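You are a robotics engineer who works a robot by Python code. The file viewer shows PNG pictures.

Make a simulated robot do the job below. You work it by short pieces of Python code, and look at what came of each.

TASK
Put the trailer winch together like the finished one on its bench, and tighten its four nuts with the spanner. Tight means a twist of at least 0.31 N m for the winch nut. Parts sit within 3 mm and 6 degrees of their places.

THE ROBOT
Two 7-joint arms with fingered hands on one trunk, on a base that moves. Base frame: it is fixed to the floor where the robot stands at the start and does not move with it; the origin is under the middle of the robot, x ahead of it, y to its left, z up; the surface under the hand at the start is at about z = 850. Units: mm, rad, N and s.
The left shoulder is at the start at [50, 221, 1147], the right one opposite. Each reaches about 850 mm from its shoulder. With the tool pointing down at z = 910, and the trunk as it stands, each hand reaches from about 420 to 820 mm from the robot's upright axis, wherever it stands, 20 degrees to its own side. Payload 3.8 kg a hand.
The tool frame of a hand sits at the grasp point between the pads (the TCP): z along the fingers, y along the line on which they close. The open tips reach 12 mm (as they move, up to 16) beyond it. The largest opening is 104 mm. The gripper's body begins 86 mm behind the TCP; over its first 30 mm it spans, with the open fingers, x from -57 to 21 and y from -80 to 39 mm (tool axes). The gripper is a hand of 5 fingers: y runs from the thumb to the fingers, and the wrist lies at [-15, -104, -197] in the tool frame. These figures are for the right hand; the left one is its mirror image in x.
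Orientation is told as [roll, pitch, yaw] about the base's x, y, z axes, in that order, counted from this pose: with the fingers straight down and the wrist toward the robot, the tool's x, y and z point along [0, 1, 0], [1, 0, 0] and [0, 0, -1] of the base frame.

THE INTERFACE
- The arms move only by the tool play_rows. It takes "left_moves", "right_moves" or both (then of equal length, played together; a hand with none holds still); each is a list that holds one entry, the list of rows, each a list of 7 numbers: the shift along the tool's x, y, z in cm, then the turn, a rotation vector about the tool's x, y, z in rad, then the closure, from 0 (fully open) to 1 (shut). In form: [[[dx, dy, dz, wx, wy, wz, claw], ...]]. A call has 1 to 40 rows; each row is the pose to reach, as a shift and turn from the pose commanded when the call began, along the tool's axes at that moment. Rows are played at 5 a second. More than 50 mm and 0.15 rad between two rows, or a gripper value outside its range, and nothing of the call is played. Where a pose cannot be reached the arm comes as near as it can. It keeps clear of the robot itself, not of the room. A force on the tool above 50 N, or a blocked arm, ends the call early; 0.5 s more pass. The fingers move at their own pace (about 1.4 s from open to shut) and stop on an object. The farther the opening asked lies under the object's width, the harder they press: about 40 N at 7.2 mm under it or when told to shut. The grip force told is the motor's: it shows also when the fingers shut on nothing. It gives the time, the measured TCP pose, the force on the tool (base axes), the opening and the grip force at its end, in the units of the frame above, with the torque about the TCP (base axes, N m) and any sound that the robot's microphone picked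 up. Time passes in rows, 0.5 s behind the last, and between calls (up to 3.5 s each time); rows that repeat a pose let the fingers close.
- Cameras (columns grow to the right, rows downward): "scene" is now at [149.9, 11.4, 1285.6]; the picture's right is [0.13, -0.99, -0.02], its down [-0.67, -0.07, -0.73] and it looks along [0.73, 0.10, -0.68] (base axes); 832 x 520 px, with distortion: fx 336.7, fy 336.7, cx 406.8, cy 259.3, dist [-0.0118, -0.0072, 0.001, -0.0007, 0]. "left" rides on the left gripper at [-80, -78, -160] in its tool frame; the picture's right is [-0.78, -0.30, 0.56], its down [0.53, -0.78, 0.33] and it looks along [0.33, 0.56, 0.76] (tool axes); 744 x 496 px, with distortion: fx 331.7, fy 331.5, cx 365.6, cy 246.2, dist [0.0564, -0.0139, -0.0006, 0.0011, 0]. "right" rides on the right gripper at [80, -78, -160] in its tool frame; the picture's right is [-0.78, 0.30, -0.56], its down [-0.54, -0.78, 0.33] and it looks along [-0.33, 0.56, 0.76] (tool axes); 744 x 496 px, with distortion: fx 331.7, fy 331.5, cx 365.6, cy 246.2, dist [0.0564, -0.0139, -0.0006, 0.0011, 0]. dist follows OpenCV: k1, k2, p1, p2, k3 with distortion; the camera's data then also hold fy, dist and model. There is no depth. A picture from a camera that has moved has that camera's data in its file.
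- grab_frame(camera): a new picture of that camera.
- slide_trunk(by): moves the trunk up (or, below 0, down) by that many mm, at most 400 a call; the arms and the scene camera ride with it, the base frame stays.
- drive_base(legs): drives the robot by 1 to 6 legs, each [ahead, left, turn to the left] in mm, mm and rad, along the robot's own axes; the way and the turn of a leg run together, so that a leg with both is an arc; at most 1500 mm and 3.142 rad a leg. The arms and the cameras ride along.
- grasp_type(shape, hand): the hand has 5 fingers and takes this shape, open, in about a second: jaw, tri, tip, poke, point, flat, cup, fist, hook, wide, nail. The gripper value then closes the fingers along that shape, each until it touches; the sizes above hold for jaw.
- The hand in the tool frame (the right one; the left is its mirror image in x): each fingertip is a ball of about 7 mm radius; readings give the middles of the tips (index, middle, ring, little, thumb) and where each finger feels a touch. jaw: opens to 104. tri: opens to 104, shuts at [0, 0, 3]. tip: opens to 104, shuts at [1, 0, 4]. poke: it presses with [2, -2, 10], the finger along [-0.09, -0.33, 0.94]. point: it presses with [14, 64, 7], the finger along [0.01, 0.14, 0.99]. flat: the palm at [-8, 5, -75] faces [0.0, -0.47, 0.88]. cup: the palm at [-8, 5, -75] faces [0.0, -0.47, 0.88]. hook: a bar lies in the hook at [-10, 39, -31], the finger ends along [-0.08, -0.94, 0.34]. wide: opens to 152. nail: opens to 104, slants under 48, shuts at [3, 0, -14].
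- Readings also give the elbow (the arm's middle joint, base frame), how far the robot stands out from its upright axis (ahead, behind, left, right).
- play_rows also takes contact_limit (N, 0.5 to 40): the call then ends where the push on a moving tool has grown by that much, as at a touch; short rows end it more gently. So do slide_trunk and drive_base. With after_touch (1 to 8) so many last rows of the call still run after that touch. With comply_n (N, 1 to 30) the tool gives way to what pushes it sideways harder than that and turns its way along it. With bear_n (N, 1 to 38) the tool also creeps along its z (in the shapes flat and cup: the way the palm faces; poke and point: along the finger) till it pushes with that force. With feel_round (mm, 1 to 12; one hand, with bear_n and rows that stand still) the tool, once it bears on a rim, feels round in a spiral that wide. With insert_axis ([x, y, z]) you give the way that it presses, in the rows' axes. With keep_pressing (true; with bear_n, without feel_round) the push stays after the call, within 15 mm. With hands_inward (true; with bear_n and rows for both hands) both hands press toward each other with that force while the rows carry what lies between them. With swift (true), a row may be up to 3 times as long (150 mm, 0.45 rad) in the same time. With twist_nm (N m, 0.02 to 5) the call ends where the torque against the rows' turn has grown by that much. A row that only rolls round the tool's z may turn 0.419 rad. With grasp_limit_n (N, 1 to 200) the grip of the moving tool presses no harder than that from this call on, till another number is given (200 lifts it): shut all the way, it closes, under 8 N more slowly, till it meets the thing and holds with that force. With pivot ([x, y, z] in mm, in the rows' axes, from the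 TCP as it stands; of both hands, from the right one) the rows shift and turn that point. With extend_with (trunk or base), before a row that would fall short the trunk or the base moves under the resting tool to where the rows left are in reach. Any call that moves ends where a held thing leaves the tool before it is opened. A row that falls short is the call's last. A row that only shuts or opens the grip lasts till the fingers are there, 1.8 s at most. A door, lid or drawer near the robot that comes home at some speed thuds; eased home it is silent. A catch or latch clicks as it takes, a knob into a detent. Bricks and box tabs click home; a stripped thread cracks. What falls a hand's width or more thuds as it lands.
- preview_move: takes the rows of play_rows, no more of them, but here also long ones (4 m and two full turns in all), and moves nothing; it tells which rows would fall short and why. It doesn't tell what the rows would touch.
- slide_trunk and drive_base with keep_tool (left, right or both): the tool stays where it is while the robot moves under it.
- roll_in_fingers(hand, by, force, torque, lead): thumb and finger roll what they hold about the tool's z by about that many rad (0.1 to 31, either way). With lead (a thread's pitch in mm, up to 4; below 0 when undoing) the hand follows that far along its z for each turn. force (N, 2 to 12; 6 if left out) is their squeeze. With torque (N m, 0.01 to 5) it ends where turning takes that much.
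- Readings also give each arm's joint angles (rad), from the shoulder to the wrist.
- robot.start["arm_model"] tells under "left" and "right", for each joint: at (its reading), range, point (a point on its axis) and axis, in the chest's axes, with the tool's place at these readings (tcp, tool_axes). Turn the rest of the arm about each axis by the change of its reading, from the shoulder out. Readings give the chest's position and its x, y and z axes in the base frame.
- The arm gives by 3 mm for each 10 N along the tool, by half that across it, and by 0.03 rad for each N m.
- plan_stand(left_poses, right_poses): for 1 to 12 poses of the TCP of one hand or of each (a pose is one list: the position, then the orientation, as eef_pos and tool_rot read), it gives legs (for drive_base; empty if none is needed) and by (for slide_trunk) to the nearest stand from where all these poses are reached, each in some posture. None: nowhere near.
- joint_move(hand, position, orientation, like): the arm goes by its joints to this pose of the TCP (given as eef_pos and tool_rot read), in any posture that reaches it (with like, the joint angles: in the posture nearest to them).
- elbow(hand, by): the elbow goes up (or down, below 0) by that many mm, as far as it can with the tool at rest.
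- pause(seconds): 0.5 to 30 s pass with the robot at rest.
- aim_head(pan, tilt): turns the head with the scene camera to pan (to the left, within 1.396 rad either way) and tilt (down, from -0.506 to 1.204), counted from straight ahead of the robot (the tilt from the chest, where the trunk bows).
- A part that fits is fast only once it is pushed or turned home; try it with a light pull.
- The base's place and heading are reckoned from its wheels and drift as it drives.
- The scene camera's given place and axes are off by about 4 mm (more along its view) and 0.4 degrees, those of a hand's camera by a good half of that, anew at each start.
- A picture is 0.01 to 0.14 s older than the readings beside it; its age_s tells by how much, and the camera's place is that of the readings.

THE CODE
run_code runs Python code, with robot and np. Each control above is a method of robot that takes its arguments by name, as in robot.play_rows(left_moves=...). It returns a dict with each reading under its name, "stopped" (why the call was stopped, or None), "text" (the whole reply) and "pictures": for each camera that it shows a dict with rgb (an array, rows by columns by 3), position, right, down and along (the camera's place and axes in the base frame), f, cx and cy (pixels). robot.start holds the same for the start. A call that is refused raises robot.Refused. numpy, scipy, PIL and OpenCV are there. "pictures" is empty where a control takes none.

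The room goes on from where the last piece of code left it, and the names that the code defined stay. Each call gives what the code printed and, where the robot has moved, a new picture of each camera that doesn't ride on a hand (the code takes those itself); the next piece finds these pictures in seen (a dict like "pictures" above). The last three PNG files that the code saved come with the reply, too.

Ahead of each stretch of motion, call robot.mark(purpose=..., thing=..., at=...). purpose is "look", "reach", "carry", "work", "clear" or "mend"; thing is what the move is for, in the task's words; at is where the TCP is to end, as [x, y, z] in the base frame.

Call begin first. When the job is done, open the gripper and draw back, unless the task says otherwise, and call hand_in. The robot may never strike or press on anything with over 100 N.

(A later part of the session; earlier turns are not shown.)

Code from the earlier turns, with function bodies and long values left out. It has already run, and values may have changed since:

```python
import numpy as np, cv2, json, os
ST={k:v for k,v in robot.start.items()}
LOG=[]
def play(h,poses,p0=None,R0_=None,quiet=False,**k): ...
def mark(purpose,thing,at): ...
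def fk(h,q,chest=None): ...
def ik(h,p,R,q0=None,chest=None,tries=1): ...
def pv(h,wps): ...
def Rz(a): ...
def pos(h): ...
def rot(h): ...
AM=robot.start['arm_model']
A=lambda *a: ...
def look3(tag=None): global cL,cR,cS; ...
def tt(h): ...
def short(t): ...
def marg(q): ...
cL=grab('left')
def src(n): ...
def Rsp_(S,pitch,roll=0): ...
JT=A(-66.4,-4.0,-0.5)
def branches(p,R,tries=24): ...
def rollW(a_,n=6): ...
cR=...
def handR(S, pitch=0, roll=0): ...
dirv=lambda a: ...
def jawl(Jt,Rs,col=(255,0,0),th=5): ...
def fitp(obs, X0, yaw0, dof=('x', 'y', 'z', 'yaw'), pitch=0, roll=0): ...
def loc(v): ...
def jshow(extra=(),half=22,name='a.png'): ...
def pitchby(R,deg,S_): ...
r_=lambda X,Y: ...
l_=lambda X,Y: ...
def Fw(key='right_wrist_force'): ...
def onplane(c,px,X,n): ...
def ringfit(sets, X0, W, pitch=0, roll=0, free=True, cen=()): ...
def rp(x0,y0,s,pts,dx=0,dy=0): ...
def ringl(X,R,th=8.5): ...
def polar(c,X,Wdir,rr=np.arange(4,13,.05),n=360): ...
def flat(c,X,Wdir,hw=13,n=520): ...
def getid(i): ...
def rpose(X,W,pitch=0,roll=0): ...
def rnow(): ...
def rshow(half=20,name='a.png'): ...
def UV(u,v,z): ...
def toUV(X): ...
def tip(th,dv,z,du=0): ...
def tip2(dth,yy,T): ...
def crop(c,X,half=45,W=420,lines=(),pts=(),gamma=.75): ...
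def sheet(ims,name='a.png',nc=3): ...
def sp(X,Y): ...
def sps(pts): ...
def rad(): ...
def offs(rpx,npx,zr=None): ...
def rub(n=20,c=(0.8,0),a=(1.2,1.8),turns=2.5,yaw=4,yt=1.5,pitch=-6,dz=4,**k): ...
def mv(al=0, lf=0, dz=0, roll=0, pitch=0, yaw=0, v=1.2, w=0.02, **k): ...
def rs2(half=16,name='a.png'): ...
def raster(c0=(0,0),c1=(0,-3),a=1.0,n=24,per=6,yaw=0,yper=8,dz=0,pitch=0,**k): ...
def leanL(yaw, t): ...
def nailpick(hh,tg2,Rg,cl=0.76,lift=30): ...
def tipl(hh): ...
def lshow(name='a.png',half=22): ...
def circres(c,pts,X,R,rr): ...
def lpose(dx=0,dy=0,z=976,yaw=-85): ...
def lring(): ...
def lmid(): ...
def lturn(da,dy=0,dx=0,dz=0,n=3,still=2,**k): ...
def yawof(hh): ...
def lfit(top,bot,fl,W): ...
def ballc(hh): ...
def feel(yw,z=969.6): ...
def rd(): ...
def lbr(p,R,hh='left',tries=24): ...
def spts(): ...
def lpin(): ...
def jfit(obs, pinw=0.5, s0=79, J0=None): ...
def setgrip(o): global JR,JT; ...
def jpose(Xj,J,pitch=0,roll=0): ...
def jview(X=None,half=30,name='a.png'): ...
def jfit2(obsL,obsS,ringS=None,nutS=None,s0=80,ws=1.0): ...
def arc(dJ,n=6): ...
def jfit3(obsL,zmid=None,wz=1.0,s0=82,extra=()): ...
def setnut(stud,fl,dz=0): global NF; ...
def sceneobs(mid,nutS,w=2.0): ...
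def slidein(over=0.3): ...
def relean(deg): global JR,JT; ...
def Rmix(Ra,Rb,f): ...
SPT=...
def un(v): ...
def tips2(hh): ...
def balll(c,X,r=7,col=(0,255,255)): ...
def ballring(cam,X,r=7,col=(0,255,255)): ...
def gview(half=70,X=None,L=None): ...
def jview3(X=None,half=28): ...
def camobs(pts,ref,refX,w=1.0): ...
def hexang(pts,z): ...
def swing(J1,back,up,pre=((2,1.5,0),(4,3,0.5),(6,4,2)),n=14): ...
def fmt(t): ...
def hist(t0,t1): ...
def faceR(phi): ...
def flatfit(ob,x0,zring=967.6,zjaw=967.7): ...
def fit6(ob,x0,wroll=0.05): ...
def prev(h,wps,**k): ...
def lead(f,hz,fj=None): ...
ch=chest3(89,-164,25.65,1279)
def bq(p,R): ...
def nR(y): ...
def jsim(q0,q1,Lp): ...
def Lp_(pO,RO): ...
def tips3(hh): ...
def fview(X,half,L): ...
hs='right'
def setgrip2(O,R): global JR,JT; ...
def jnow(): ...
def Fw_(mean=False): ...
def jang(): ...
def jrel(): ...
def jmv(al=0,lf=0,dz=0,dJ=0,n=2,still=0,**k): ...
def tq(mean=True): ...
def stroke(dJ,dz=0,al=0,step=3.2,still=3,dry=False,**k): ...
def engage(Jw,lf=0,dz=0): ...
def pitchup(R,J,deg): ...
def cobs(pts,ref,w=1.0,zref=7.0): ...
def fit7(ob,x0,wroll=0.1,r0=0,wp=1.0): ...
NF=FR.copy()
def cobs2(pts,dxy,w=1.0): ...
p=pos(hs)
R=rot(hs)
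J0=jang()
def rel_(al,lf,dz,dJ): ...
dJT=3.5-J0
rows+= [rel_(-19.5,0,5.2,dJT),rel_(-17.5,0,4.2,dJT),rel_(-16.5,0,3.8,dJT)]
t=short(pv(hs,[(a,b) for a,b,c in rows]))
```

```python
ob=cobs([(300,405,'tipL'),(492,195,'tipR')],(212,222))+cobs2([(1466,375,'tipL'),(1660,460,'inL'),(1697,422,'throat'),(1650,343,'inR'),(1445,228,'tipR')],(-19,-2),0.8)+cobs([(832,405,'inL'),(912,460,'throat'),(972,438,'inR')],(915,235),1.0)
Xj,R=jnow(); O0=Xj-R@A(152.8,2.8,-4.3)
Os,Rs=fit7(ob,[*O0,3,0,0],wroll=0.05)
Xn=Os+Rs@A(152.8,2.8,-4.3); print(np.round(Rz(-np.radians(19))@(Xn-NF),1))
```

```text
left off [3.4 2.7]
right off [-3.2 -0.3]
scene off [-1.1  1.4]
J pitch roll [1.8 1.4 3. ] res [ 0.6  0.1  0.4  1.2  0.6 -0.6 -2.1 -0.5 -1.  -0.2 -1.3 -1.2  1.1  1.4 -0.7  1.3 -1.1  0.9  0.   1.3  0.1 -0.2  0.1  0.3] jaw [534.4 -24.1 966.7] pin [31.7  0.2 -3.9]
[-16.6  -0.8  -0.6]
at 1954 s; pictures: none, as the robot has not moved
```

```python
setgrip2(Os,Rs); print(jrel())
p=pos(hs); R=rot(hs); J0=jang()
rows=[rel_(1.5,0.4,0.5,0.7),rel_(4,0.7,0.6,1.4),rel_(7,0.7,0,1.4),rel_(10,0.7,-0.8,1.4),rel_(13,0.7,-1.3,1.4),rel_(15.3,0.7,-1.6,1.4),rel_(16.4,0.7,-1.7,1.4)]
r=play(hs,rows,quiet=True,contact_limit=4); print(r['stopped'],jrel(),tt(hs))
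look3(); jview3(half=24)
```

```text
J 1.8 jaw-nut(al,lf,up) [-16.5  -1.3  -0.6] F(al,lf,up) [-0.9 -0.4 -0.5]
stopped in row 5 (right hand): the force on the tool changed by as much as was asked; the commanded pose now lies on the row's line, as far along as the tool got J 3.1 jaw-nut(al,lf,up) [-12.7  -1.4  -0.5] F(al,lf,up) [-1.5  0.3 -1.2] [9.2, -0.1, 4.3] [-7.8, 0.0, 3.5] [-0.5, -4.9, 4.0]
at 1955 s; pictures: scene, a.png
```

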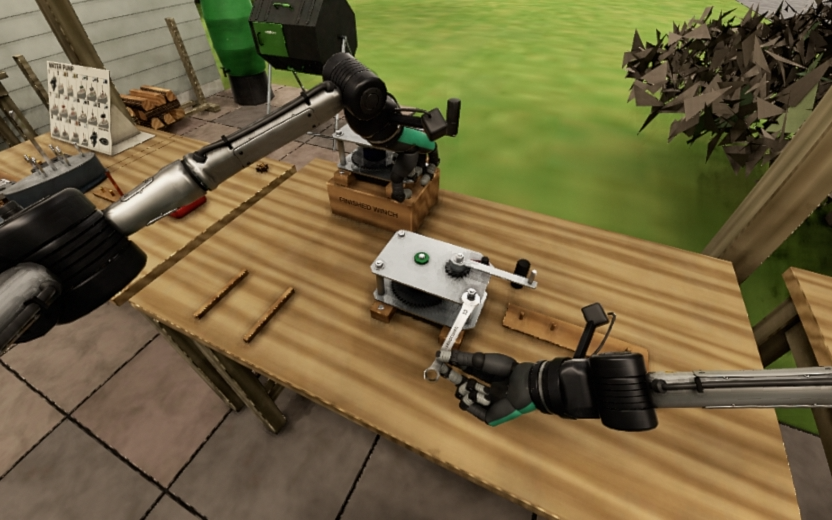

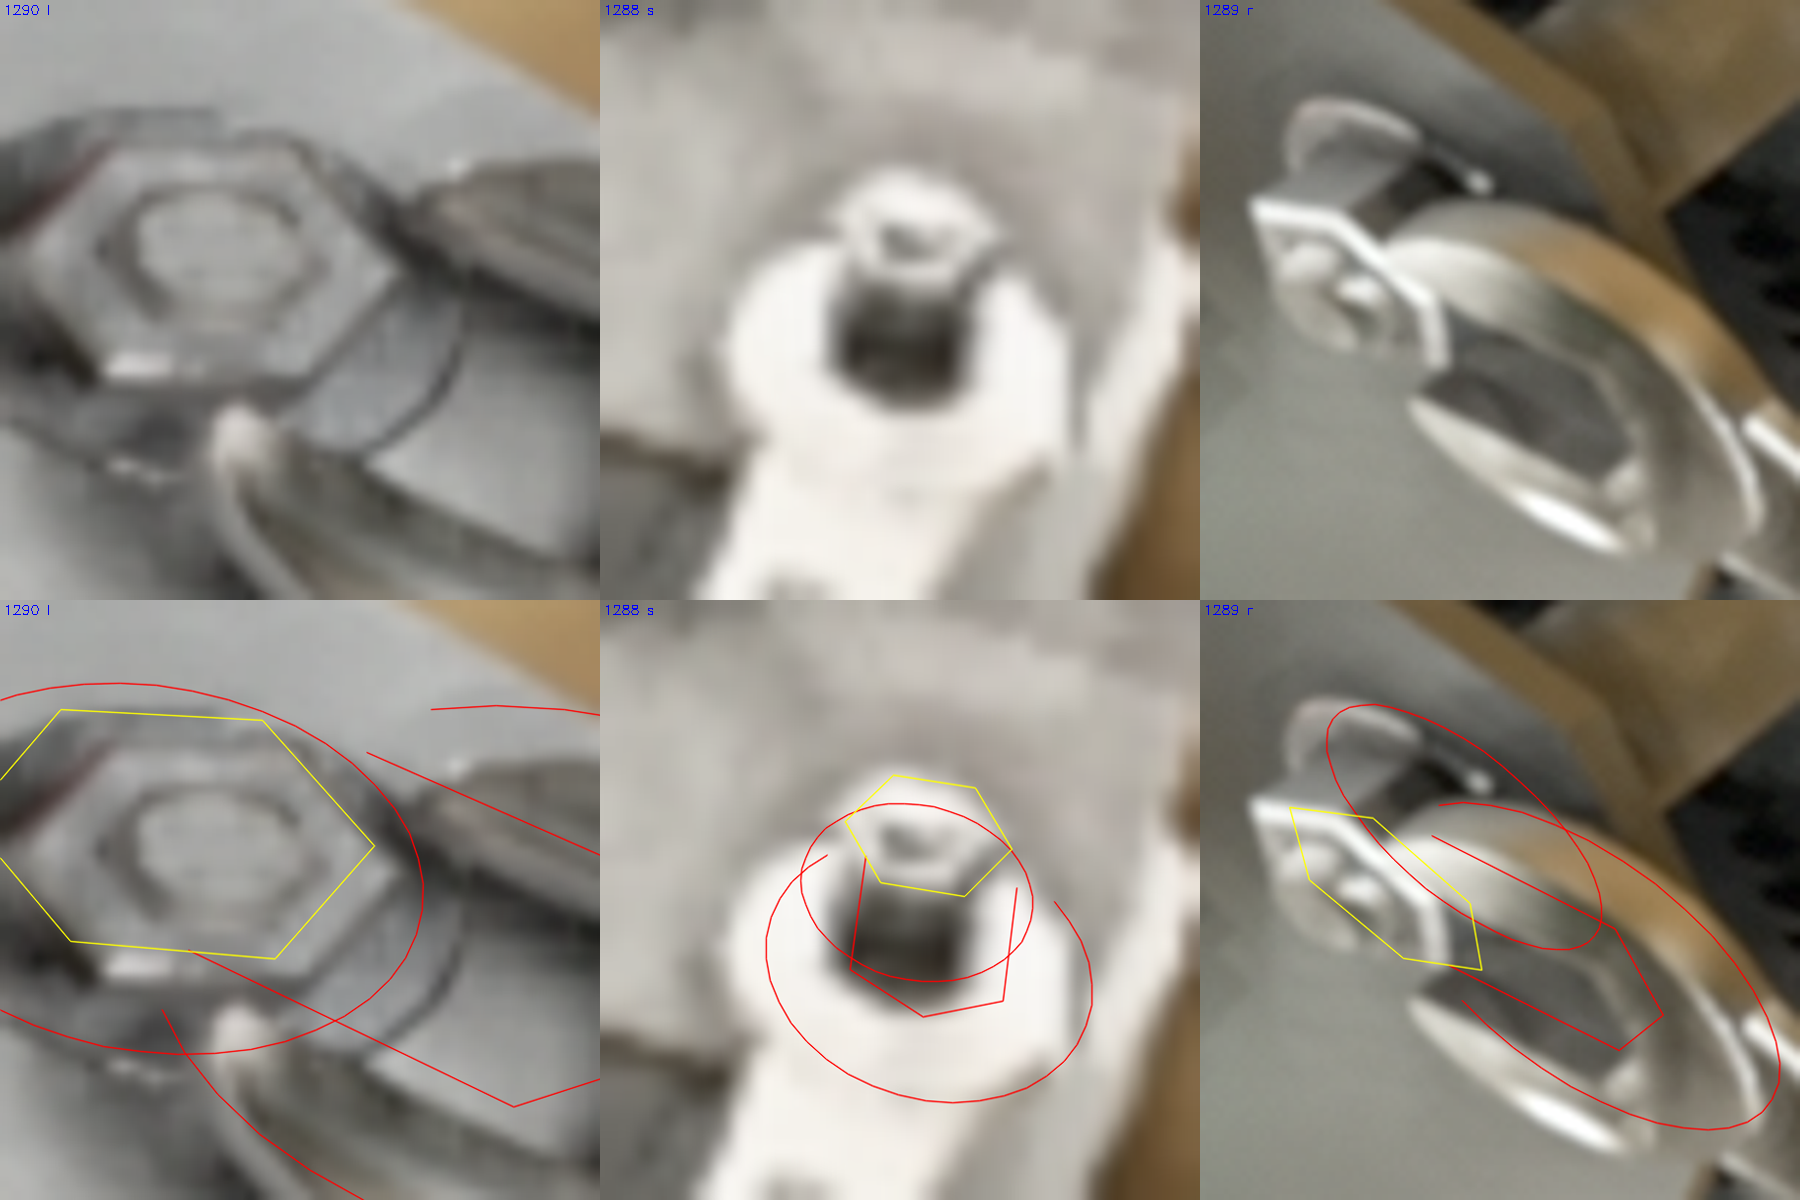

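```python
ob=cobs([(238,410,'tipL'),(403,205,'tipR')],(218,244))+cobs2([(1410,402,'tipL'),(1606,482,'inL'),(1640,448,'throat'),(1597,372,'inR')],(-36,-5),0.8)+cobs([(828,368,'inL'),(903,413,'throat'),(968,390,'inR')],(913,238),1.0)
Xj,R=jnow(); O0=Xj-R@A(152.8,2.8,-4.3)
Os,Rs=fit7(ob,[*O0,3,0,0],wroll=0.05)
Xn=Os+Rs@A(152.8,2.8,-4.3); print(np.round(Rz(-np.radians(19))@(Xn-NF),1))
for n in ['tipL','tipR']: print(n,np.round(Rz(-np.radians(19))@(Os+Rs@SPT[n]-NF),1))
```

```text
left off [3.6 2.8]
right off [-6.1 -0.9]
scene off [-1.1  1.6]
J pitch roll [3.7 1.9 4.2] res [ 0.3  1.   1.3  1.4  1.  -0.1 -2.4 -0.  -0.9 -0.3 -1.6 -1.4 -1.1  1.6 -1.2  1.7 -0.4  2.1  0.2  0.1 -0.2  0.2] jaw [536.3 -21.9 968.3] pin [33.5 -0.3 -4. ]
[-14.    0.7   1. ]
tipL [-5.2  7.4  5. ]
tipR [-5.2 -6.2  4.2]
at 1955 s; pictures: none, as the robot has not moved
```

```python
setgrip2(Os,Rs); print(jrel())
p=pos(hs); R=rot(hs); J0=jang()
rows=[rel_(-0.3,-0.7,-0.5,0),rel_(1.5,-0.9,-1.2,0),rel_(4,-0.9,-2,0),rel_(7,-0.8,-2.6,0),rel_(10,-0.7,-3,0),rel_(12.5,-0.7,-3,0),rel_(13.8,-0.7,-3,0)]
r=play(hs,rows,quiet=True,contact_limit=4); print(r['stopped'],jrel(),tt(hs))
look3(); jview3(half=24)
```

```text
J 3.7 jaw-nut(al,lf,up) [-14.    0.8   1. ] F(al,lf,up) [-1.5  0.3 -1.2]
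None J 3.9 jaw-nut(al,lf,up) [-1.   0.2 -1.6] F(al,lf,up) [-3.1  0.2 -0.3] [10.1, 0.1, 4.1] [-8.1, -0.4, 4.2] [-0.1, -4.5, 4.4]
at 1957 s; pictures: scene, a.png
```

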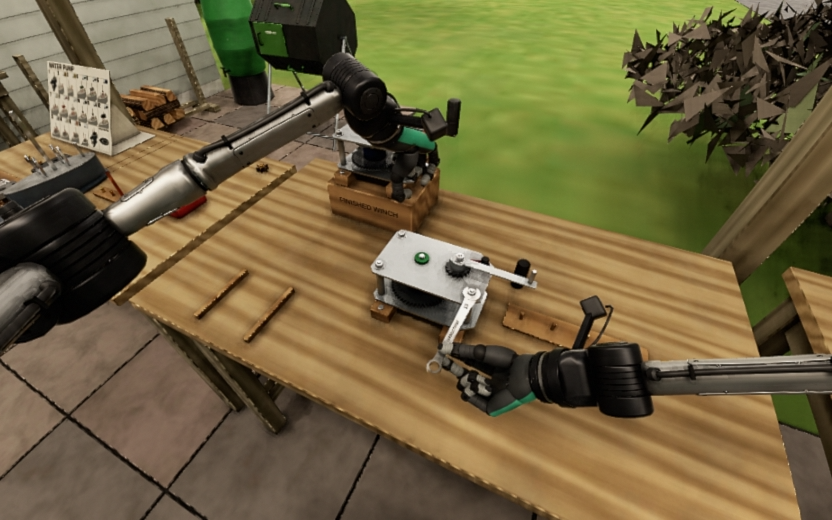

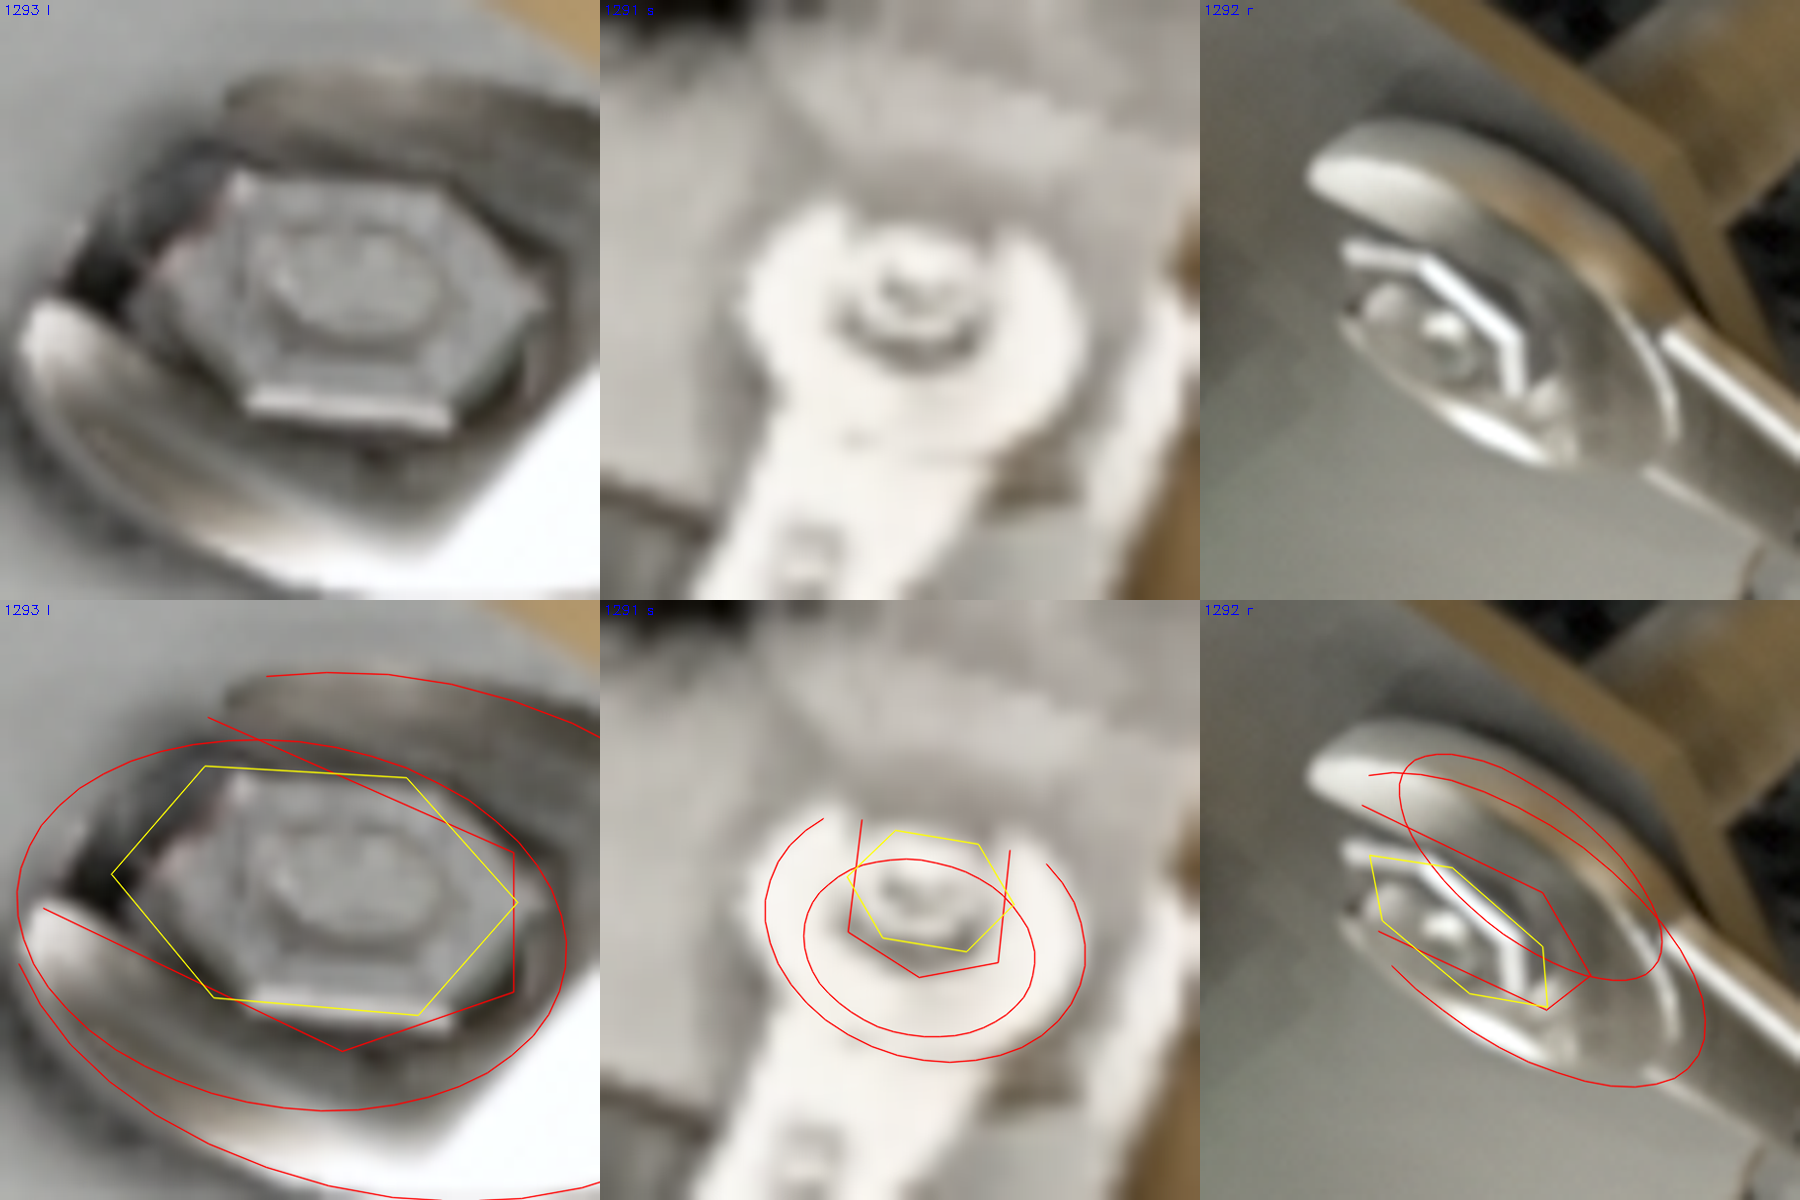

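```python
r=stroke(-64,-1.0,al=-1.0,step=2.6,contact_limit=5.5)
look3(); jview3(half=24)
```

```text
J -60.4 jaw-nut(al,lf,up) [-2.5 -1.5 -1.9] F(al,lf,up) [ 1.6 -4.3  0.1] tq rxF 0.574 +T 0.564 [8.5, -0.2, 4.0] [-9.8, -0.1, 4.5] [1.1, -4.8, 3.4]
at 1964 s; pictures: scene, a.png
```

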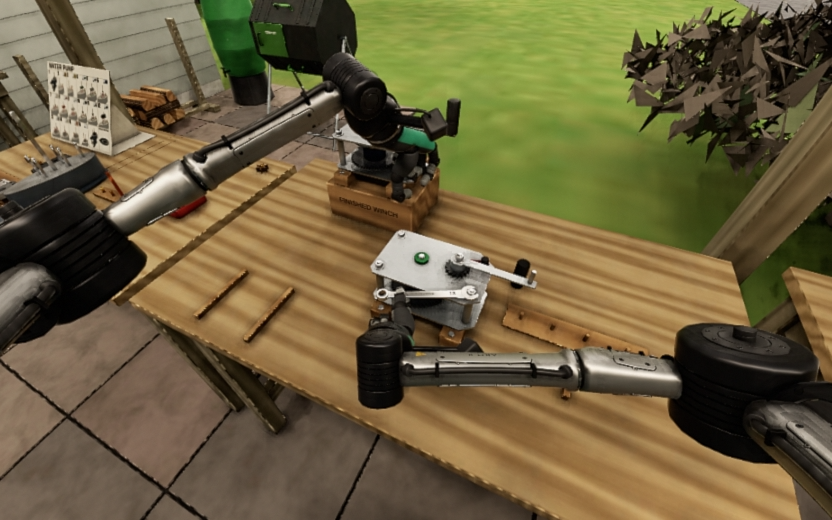

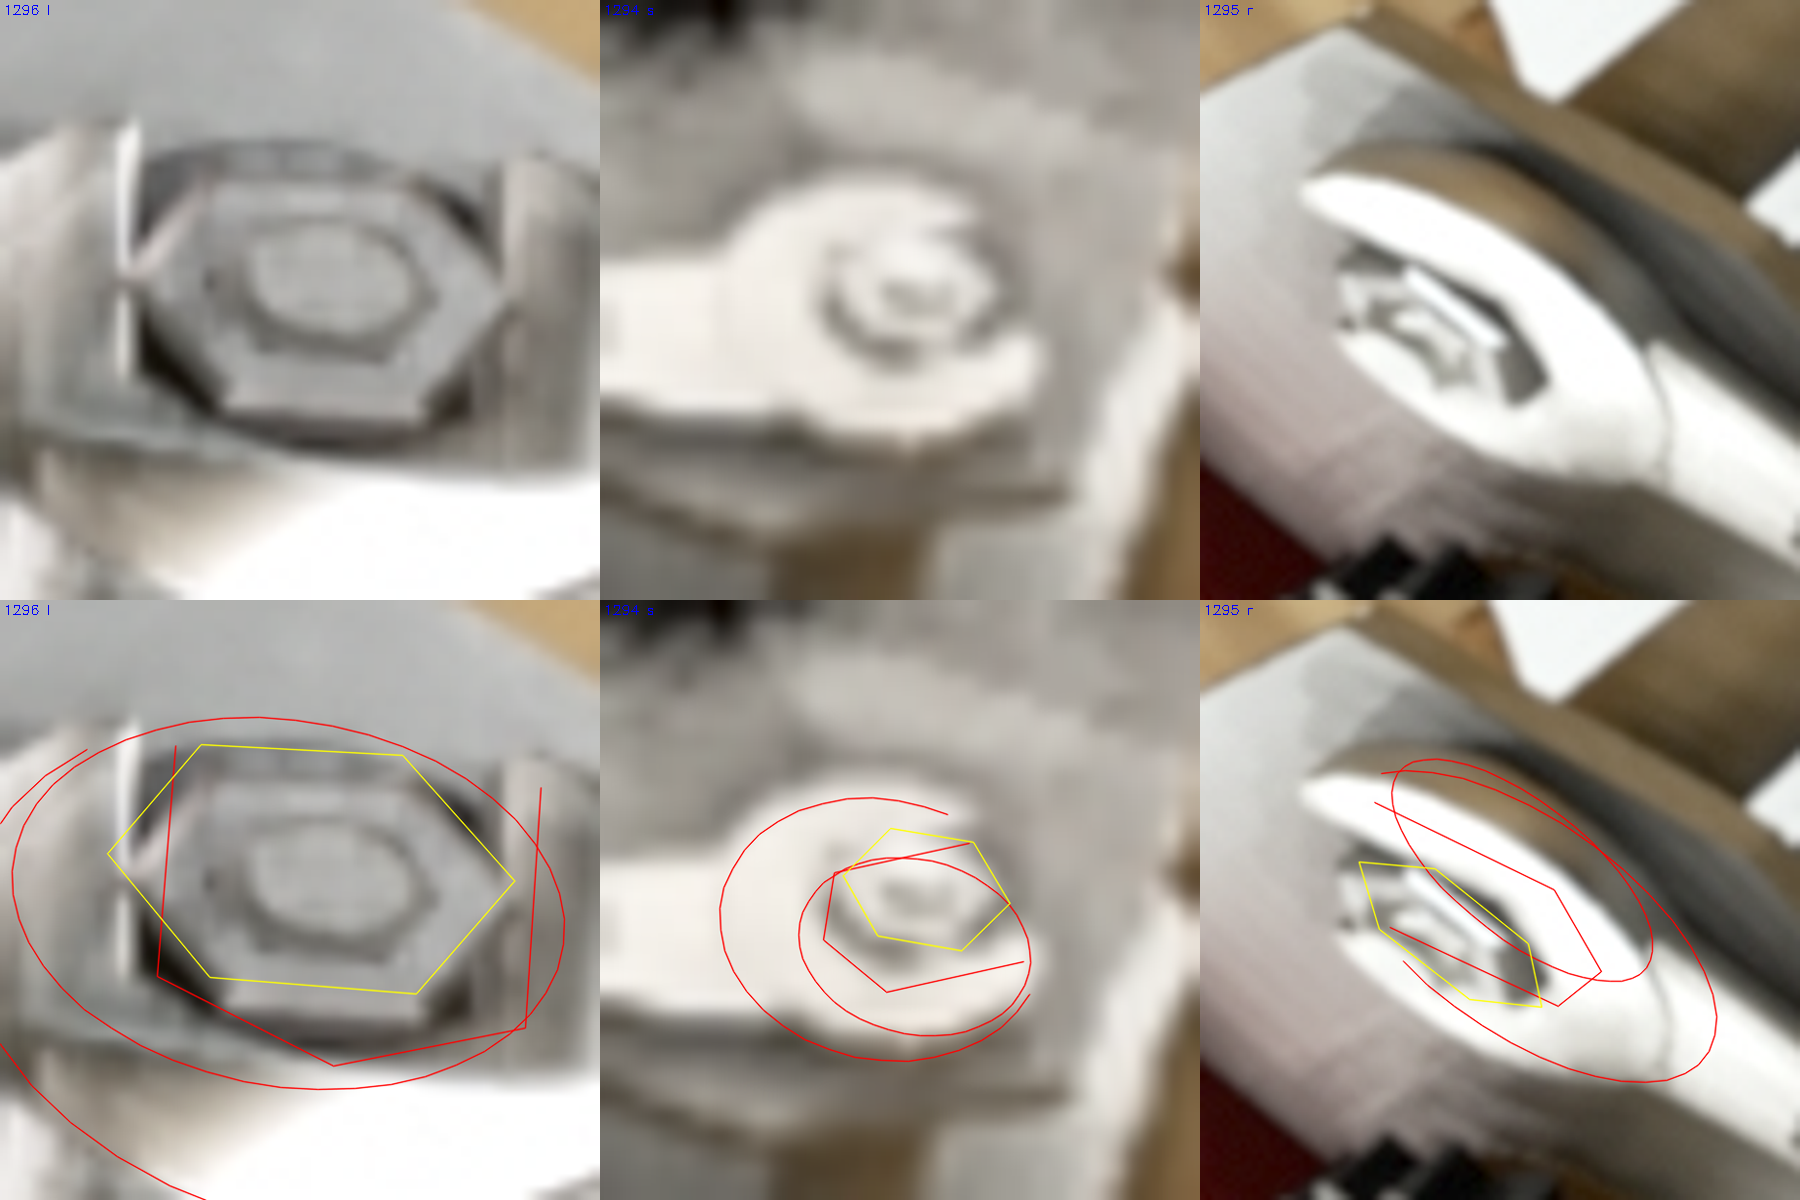

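```python
Jn2,c_=hexang([(130,280),(210,180),(418,178),(508,302),(420,426),(222,420)],970.5)
print({k:v for k,v in ST.items() if k.startswith('right') and ('touch' in k or 'finger' in k or 'tip' in k)})
p=pos(hs); R=rot(hs)
for t_ in [A(8.5,-0.2+7,4),A(-9.8,7,4.5)]:
    X=p+R@t_; print(np.round(toUV(X),1),X[2].round(1))
sheet([crop(cS,p,60,600),crop(cR,p,60,600),crop(cL,p,60,600)],'a.png',3)
print(LOG[-1]['text'] if isinstance(LOG[-1],dict) and 'text' in LOG[-1] else r['text'])
```

```text
centre [548.34 -17.16 970.5 ] corners [47.6 50.7 49.6 53.1 47.6 52.2] Jn 50.1
{'right_fingertips': [[9.0, 5.2, 4.8], [-8.5, 5.1, 4.1], [-25.0, -4.4, -66.6], [-37.6, -5.7, -71.3], [1.0, -9.1, 3.3]], 'right_touch': [[8.5, -0.2, 4.0], [-9.8, -0.1, 4.5], None, None, [1.1, -4.8, 3.4]]}
[-88.9  -8.6 953.4] 953.4
[-96.5   8.  952.2] 952.2
time: 1963.7
left_eef_pos: [618.8, 138.5, 1083.1]
left_tool_rot: [0.001, 0.002, -0.076]
left_wrist_force: [1.7, -0.6, 0.5]
left_mean force: [0.13, 0.32, -0.01]
left_wrist_torque: [-0.02, 0.01, 0.0]
left_gripper_width: 32.2
left_gripper_force: 0.0
left_shape: nail
left_fingertips: [[-2.5, 23.8, -13.6], [8.9, -3.5, -48.0], [25.6, -6.8, -54.6], [36.2, -8.2, -61.9], [-1.1, -24.0, -15.3]]
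left_joint angles: [1.292, 0.478, -1.117, 1.443, 1.045, -1.216, 0.332]
left_elbow: [210.2, 258.1, 1207.8]
right_eef_pos: [496.7, 92.8, 960.0]
right_tool_rot: [0.637, 1.487, -1.911]
right_wrist_force: [-1.8, -4.2, 0.1]
right_mean force: [-3.43, -3.33, -0.5]
right_wrist_torque: [-0.02, -0.02, -0.01]
right_gripper_width: 0.1
right_gripper_force: 11.4
right_shape: tri
right_fingertips: [[9.0, 5.2, 4.8], [-8.5, 5.1, 4.1], [-25.0, -4.4, -66.6], [-37.6, -5.7, -71.3], [1.0, -9.1, 3.3]]
right_touch: [[8.5, -0.2, 4.0], [-9.8, -0.1, 4.5], -, -, [1.1, -4.8, 3.4]]
right_joint angles: [1.051, 0.286, -1.679, 1.847, 0.126, -1.48, -1.593]
right_elbow: [466.3, -294.5, 1121.3]
right joints allow a turn about the tool's z of: [2.094, -1.571]
trunk travel left (down, up): [-349.0, 108.0]
robot x, y, heading: [107.3, -159.8, 0.462]
stands out: [650.0, 368.0, 410.0, 343.0]
chest position: [88.4, -173.4, 1278.0]
chest axes: [[0.8942, 0.4466, -0.0316], [-0.4468, 0.8946, 0.0002], [0.0284, 0.0139, 0.9995]]
head pan, tilt: [0.099, 0.752]
at 1964 s; pictures: a.png
```

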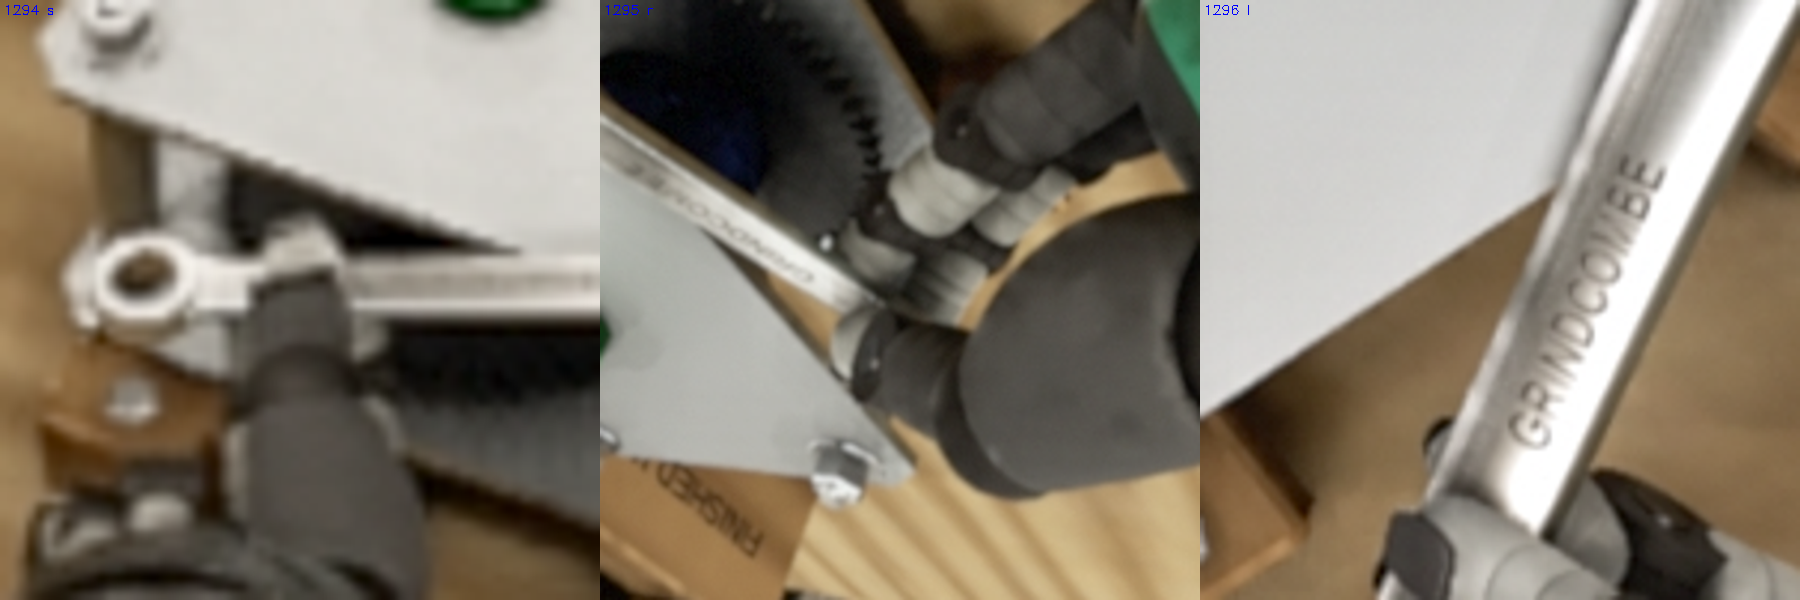

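```python
def placepose(ring,J,roll,dz=0,ZT=850):
    a=np.radians(-roll)
    pitch=np.degrees(np.arctan(6.5*np.sin(a)/151))
    Rs_=Rsp_(J,pitch,roll)
    # lowest of ring: centre plane z=-4.3 in the spanner frame
    O=A(ring[0],ring[1],0)
    low=min((Rs_@A(0,10.3,z))[2] for z in (0,-8.6))
    O[2]=ZT-low+dz
    Xj=O+Rs_@A(152.8,2.8,-4.3)
    R=Rs_@JR.T
    return Xj-R@JT,R
for J_ in (9,20,0):
  for roll in (-55,-65,-75):
    pp,RR=placepose((426,-413),J_,roll)
    tipsz=[(pp+RR@A(*t_))[2]-7 for t_ in ST['right_fingertips']]
    br=branches(pp,RR)
    print(J_,roll,pp.round(0),np.round(tipsz,1),{k:(np.round(q,2).tolist(),round(marg(q).min(),2)) for k,q in br.items()})
print(np.round(AM['right']['range'],2).tolist())
```

```text
9 -55 [ 460. -414.  865.] [851.  851.9 919.5 924.4 858.9] {'+0N': ([0.76, 1.77, -1.51, 2.28, -2.13, 1.06, -0.59], np.float64(0.23)), '+pP': ([1.9, -0.18, 2.5, 2.28, 2.06, 0.56, 2.75], np.float64(0.07)), '+nP': ([-0.07, -0.38, 0.78, 2.28, 2.78, 1.83, -2.28], np.float64(0.03)), '-pN': ([-0.23, -0.2, 0.65, 2.28, -0.17, -1.89, 1.08], np.float64(0.12)), '-0N': ([1.85, -0.23, 2.47, 2.28, -1.09, -0.61, -0.34], np.float64(0.1)), '+nN': ([-0.69, 0.61, 0.42, 2.28, -2.58, 1.72, -1.23], np.float64(0.23)), '-pP': ([-0.76, 0.73, 0.42, 2.28, 0.64, -1.65, 2.01], np.float64(0.23))}
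9 -65 [ 460. -414.  866.] [852.3 853.3 924.  929.1 858. ] {'+0N': ([0.75, 1.67, -1.48, 2.31, -2.25, 1.31, -0.44], np.float64(0.2)), '-pP': ([1.2, 1.67, -1.91, 2.31, 0.88, -1.34, 2.67], np.float64(0.2)), '+pP': ([1.9, -0.33, 2.57, 2.31, 2.19, 0.39, 2.79], np.float64(0.0)), '+nP': ([-0.25, -0.26, 0.54, 2.31, 2.72, 1.8, -2.04], np.float64(0.14)), '-pN': ([-0.29, -0.2, 0.5, 2.31, -0.36, -1.83, 1.17], np.float64(0.18))}
9 -75 [ 460. -414.  866.] [853.4 854.4 926.  931.1 856.7] {'-pP': ([-0.56, 1.26, -0.07, 2.3, 0.64, -1.74, 2.6], np.float64(0.21)), '+0N': ([0.74, 1.53, -1.47, 2.3, -2.33, 1.56, -0.34], np.float64(0.21)), '-pN': ([-0.34, -0.19, 0.36, 2.3, -0.57, -1.79, 1.27], np.float64(0.21)), '-nP': ([-0.91, 2.48, -0.11, 2.3, 1.14, -0.87, -3.0], np.float64(0.0)), '+nP': ([-0.34, -0.18, 0.35, 2.3, 2.57, 1.8, -1.86], np.float64(0.21))}
20 -55 [ 459. -408.  865.] [851.  851.9 919.5 924.4 858.9] {'+0N': ([0.77, 1.76, -1.51, 2.29, -2.16, 1.05, -0.75], np.float64(0.23)), '+pP': ([1.82, -0.29, 2.45, 2.29, 2.11, 0.67, 2.62], np.float64(0.11)), '+nP': ([-0.08, -0.37, 0.76, 2.29, 2.81, 1.81, -2.45], np.float64(0.03)), '-0N': ([-0.25, -0.18, 0.63, 2.29, -0.14, -1.86, 0.93], np.float64(0.14)), '+nN': ([-0.69, 0.62, 0.41, 2.29, -2.59, 1.69, -1.4], np.float64(0.23)), '-pP': ([-0.8, 0.8, 0.41, 2.29, 0.67, -1.58, 1.89], np.float64(0.23))}
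20 -65 [ 459. -408.  866.] [852.3 853.3 924.  929.1 858. ] {'+0N': ([0.75, 1.67, -1.49, 2.33, -2.32, 1.28, -0.59], np.float64(0.18)), '-pP': ([1.19, 1.68, -1.92, 2.33, 0.8, -1.31, 2.53], np.float64(0.18)), '+pP': ([1.88, -0.37, 2.57, 2.33, 2.36, 0.45, 2.48], np.float64(0.0)), '+nP': ([-0.28, -0.28, 0.53, 2.33, 2.75, 1.74, -2.21], np.float64(0.11)), '-pN': ([-0.34, -0.17, 0.47, 2.33, -0.3, -1.78, 1.05], np.float64(0.18)), '+nN': ([-0.78, 0.96, 0.27, 2.33, -2.6, 1.64, -1.03], np.float64(0.18))}
20 -75 [ 459. -407.  866.] [853.4 854.4 926.  931.1 856.7] {'-pP': ([0.46, 1.54, -1.21, 2.34, 0.7, -1.53, 2.67], np.float64(0.17)), '+0N': ([0.72, 1.55, -1.48, 2.34, -2.44, 1.53, -0.47], np.float64(0.17)), '-pN': ([-0.42, -0.14, 0.32, 2.34, -0.5, -1.72, 1.17], np.float64(0.17)), '+nP': ([-0.41, -0.15, 0.33, 2.34, 2.63, 1.71, -1.98], np.float64(0.17))}
0 -55 [ 459. -419.  865.] [851.  851.9 919.5 924.4 858.9] {'-nP': ([-0.79, 2.54, -0.43, 2.28, 0.94, -0.27, -2.83], np.float64(0.03)), '+0N': ([0.76, 1.78, -1.51, 2.28, -2.1, 1.06, -0.46], np.float64(0.23)), '+pP': ([1.98, -0.04, 2.56, 2.28, 2.04, 0.43, 2.8], np.float64(0.01)), '+nP': ([-0.05, -0.38, 0.8, 2.28, 2.76, 1.85, -2.15], np.float64(0.02)), '-pN': ([-0.22, -0.21, 0.67, 2.28, -0.19, -1.91, 1.21], np.float64(0.1)), '-0N': ([1.85, -0.23, 2.46, 2.28, -1.14, -0.62, -0.15], np.float64(0.11)), '+nN': ([-0.7, 0.6, 0.43, 2.28, -2.57, 1.74, -1.08], np.float64(0.23)), '-pP': ([-0.73, 0.66, 0.43, 2.28, 0.61, -1.71, 2.1], np.float64(0.23))}
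0 -65 [ 459. -419.  866.] [852.3 853.3 924.  929.1 858. ] {'+0N': ([0.74, 1.67, -1.46, 2.29, -2.18, 1.32, -0.33], np.float64(0.22)), '+nP': ([-0.22, -0.27, 0.56, 2.29, 2.68, 1.85, -1.92], np.float64(0.13)), '-pN': ([-0.25, -0.22, 0.53, 2.29, -0.41, -1.87, 1.27], np.float64(0.14)), '-nP': ([-0.8, 2.46, -0.28, 2.29, 1.17, -0.6, -3.0], np.float64(0.0)), '-pP': ([-0.76, 0.98, 0.27, 2.29, 0.65, -1.72, 2.43], np.float64(0.22))}
0 -75 [ 459. -419.  866.] [853.4 854.4 926.  931.1 856.7] {'-pN': ([-0.27, -0.22, 0.4, 2.27, -0.63, -1.84, 1.34], np.float64(0.16)), '-pP': ([-0.52, 1.27, -0.09, 2.27, 0.73, -1.77, 2.72], np.float64(0.24)), '+0N': ([0.76, 1.53, -1.46, 2.27, -2.24, 1.57, -0.24], np.float64(0.24)), '-nP': ([-0.9, 2.43, -0.1, 2.27, 1.26, -0.88, -3.0], np.float64(0.0)), '+nP': ([-0.28, -0.21, 0.39, 2.27, 2.52, 1.85, -1.78], np.float64(0.15))}
[[-1.15, 2.97], [-0.4, 2.57], [-2.57, 2.57], [0.03, 2.51], [-2.86, 2.86], [-2.01, 2.01], [-3.0, 3.0]]
at 1964 s; pictures: none, as the robot has not moved
```

```python
pp,RR=placepose((426,-413),9,-65,dz=70)
qg=branches(pp,RR)['+0N']; print(qg.round(2))
q0=np.array(ST['right_joint angles'])
def simj(qa,qb):
    for f_ in np.linspace(0,1,11):
        p_,R_,x_=fk('right',qa+(qb-qa)*f_,ch)
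        print(round(f_,1),'tcp',p_.round(),'jaw',(p_+R_@JT).round(),'cam',(p_+R_@A(80,-78,-160)).round(),'wr',(p_+R_@A(-15,-104,-197)).round(),'z',R_[:,2].round(2))
for Jm,Xm in [(-40,(490,-40,1040)),(-15,(500,-90,1045))]:
    pm,Rm=jpose(A(*Xm),Jm,0,-8)
    e,qm=ik('right',pm,Rm,q0=q0,chest=ch); print(Jm,e.round(1),qm.round(2))
    simj(qm,qg)
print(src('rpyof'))
```

```text
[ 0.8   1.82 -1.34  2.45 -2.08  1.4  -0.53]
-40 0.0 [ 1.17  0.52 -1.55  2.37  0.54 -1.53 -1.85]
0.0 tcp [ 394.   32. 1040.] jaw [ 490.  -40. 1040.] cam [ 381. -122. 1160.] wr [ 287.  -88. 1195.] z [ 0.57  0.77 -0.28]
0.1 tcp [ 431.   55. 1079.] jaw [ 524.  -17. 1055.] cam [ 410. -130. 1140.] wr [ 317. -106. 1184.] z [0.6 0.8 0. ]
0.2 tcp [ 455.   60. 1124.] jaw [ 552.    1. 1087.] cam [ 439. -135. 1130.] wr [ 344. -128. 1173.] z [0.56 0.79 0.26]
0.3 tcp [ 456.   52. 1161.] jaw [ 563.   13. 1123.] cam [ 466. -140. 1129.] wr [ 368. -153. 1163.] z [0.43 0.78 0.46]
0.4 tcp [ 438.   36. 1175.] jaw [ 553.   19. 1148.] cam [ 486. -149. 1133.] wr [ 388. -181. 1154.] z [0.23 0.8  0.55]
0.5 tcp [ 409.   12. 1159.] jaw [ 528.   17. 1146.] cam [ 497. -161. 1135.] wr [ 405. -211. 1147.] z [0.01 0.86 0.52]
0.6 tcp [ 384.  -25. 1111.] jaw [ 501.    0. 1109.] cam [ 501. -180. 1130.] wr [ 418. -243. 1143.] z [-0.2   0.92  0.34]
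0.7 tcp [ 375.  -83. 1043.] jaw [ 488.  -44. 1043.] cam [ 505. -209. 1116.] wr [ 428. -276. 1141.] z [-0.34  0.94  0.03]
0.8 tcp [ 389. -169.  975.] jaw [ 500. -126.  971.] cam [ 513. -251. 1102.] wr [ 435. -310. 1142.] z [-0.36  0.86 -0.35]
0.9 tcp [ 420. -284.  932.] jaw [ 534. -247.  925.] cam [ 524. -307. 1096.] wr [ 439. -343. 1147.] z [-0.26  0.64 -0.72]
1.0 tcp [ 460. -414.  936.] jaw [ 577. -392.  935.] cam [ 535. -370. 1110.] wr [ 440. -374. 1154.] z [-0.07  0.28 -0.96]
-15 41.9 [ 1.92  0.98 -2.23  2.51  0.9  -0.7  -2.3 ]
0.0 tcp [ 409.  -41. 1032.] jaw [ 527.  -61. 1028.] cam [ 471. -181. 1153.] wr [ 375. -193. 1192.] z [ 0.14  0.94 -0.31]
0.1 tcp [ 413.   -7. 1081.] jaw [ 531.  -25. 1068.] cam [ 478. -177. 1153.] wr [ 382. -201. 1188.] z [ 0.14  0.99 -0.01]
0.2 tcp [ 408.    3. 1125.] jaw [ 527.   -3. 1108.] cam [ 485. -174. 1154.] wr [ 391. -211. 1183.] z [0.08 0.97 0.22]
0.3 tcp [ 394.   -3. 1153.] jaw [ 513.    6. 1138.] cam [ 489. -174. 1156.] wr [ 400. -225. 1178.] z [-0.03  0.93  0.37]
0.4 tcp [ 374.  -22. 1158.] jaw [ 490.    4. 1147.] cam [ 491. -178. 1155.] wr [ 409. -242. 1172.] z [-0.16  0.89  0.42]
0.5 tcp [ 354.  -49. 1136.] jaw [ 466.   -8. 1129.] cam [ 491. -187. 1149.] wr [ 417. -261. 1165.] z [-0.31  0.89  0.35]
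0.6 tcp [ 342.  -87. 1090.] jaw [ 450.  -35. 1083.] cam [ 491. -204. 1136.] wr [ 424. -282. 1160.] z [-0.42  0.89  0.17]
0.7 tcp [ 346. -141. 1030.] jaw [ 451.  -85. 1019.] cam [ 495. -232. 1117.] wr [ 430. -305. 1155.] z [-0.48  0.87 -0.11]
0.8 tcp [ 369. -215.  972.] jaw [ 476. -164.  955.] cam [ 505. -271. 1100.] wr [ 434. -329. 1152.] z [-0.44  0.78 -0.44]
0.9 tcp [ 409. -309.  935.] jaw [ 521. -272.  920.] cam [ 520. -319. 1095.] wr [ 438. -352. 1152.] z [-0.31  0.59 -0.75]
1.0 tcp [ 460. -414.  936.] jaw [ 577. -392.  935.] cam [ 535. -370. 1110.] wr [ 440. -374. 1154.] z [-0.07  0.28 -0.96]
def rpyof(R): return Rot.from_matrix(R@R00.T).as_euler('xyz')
at 1964 s; pictures: none, as the robot has not moved
```

```python
print(ch)
ch0=ch
def chz(dz):
    if isinstance(ch0,tuple): return (np.array(ch0[0])+A(0,0,dz),)+tuple(ch0[1:])
    if isinstance(ch0,dict): 
        d=dict(ch0); return d
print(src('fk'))
```

```text
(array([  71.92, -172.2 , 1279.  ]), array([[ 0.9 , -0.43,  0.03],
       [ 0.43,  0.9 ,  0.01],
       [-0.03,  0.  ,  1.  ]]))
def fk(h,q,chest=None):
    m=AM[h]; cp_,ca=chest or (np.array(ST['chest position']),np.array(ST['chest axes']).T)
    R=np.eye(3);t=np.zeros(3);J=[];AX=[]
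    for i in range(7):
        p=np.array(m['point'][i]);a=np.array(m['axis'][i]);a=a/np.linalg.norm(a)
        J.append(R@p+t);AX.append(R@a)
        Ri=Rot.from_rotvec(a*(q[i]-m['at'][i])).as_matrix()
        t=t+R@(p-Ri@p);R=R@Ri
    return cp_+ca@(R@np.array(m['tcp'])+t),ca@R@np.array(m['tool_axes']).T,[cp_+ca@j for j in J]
at 1964 s; pictures: none, as the robot has not moved
```

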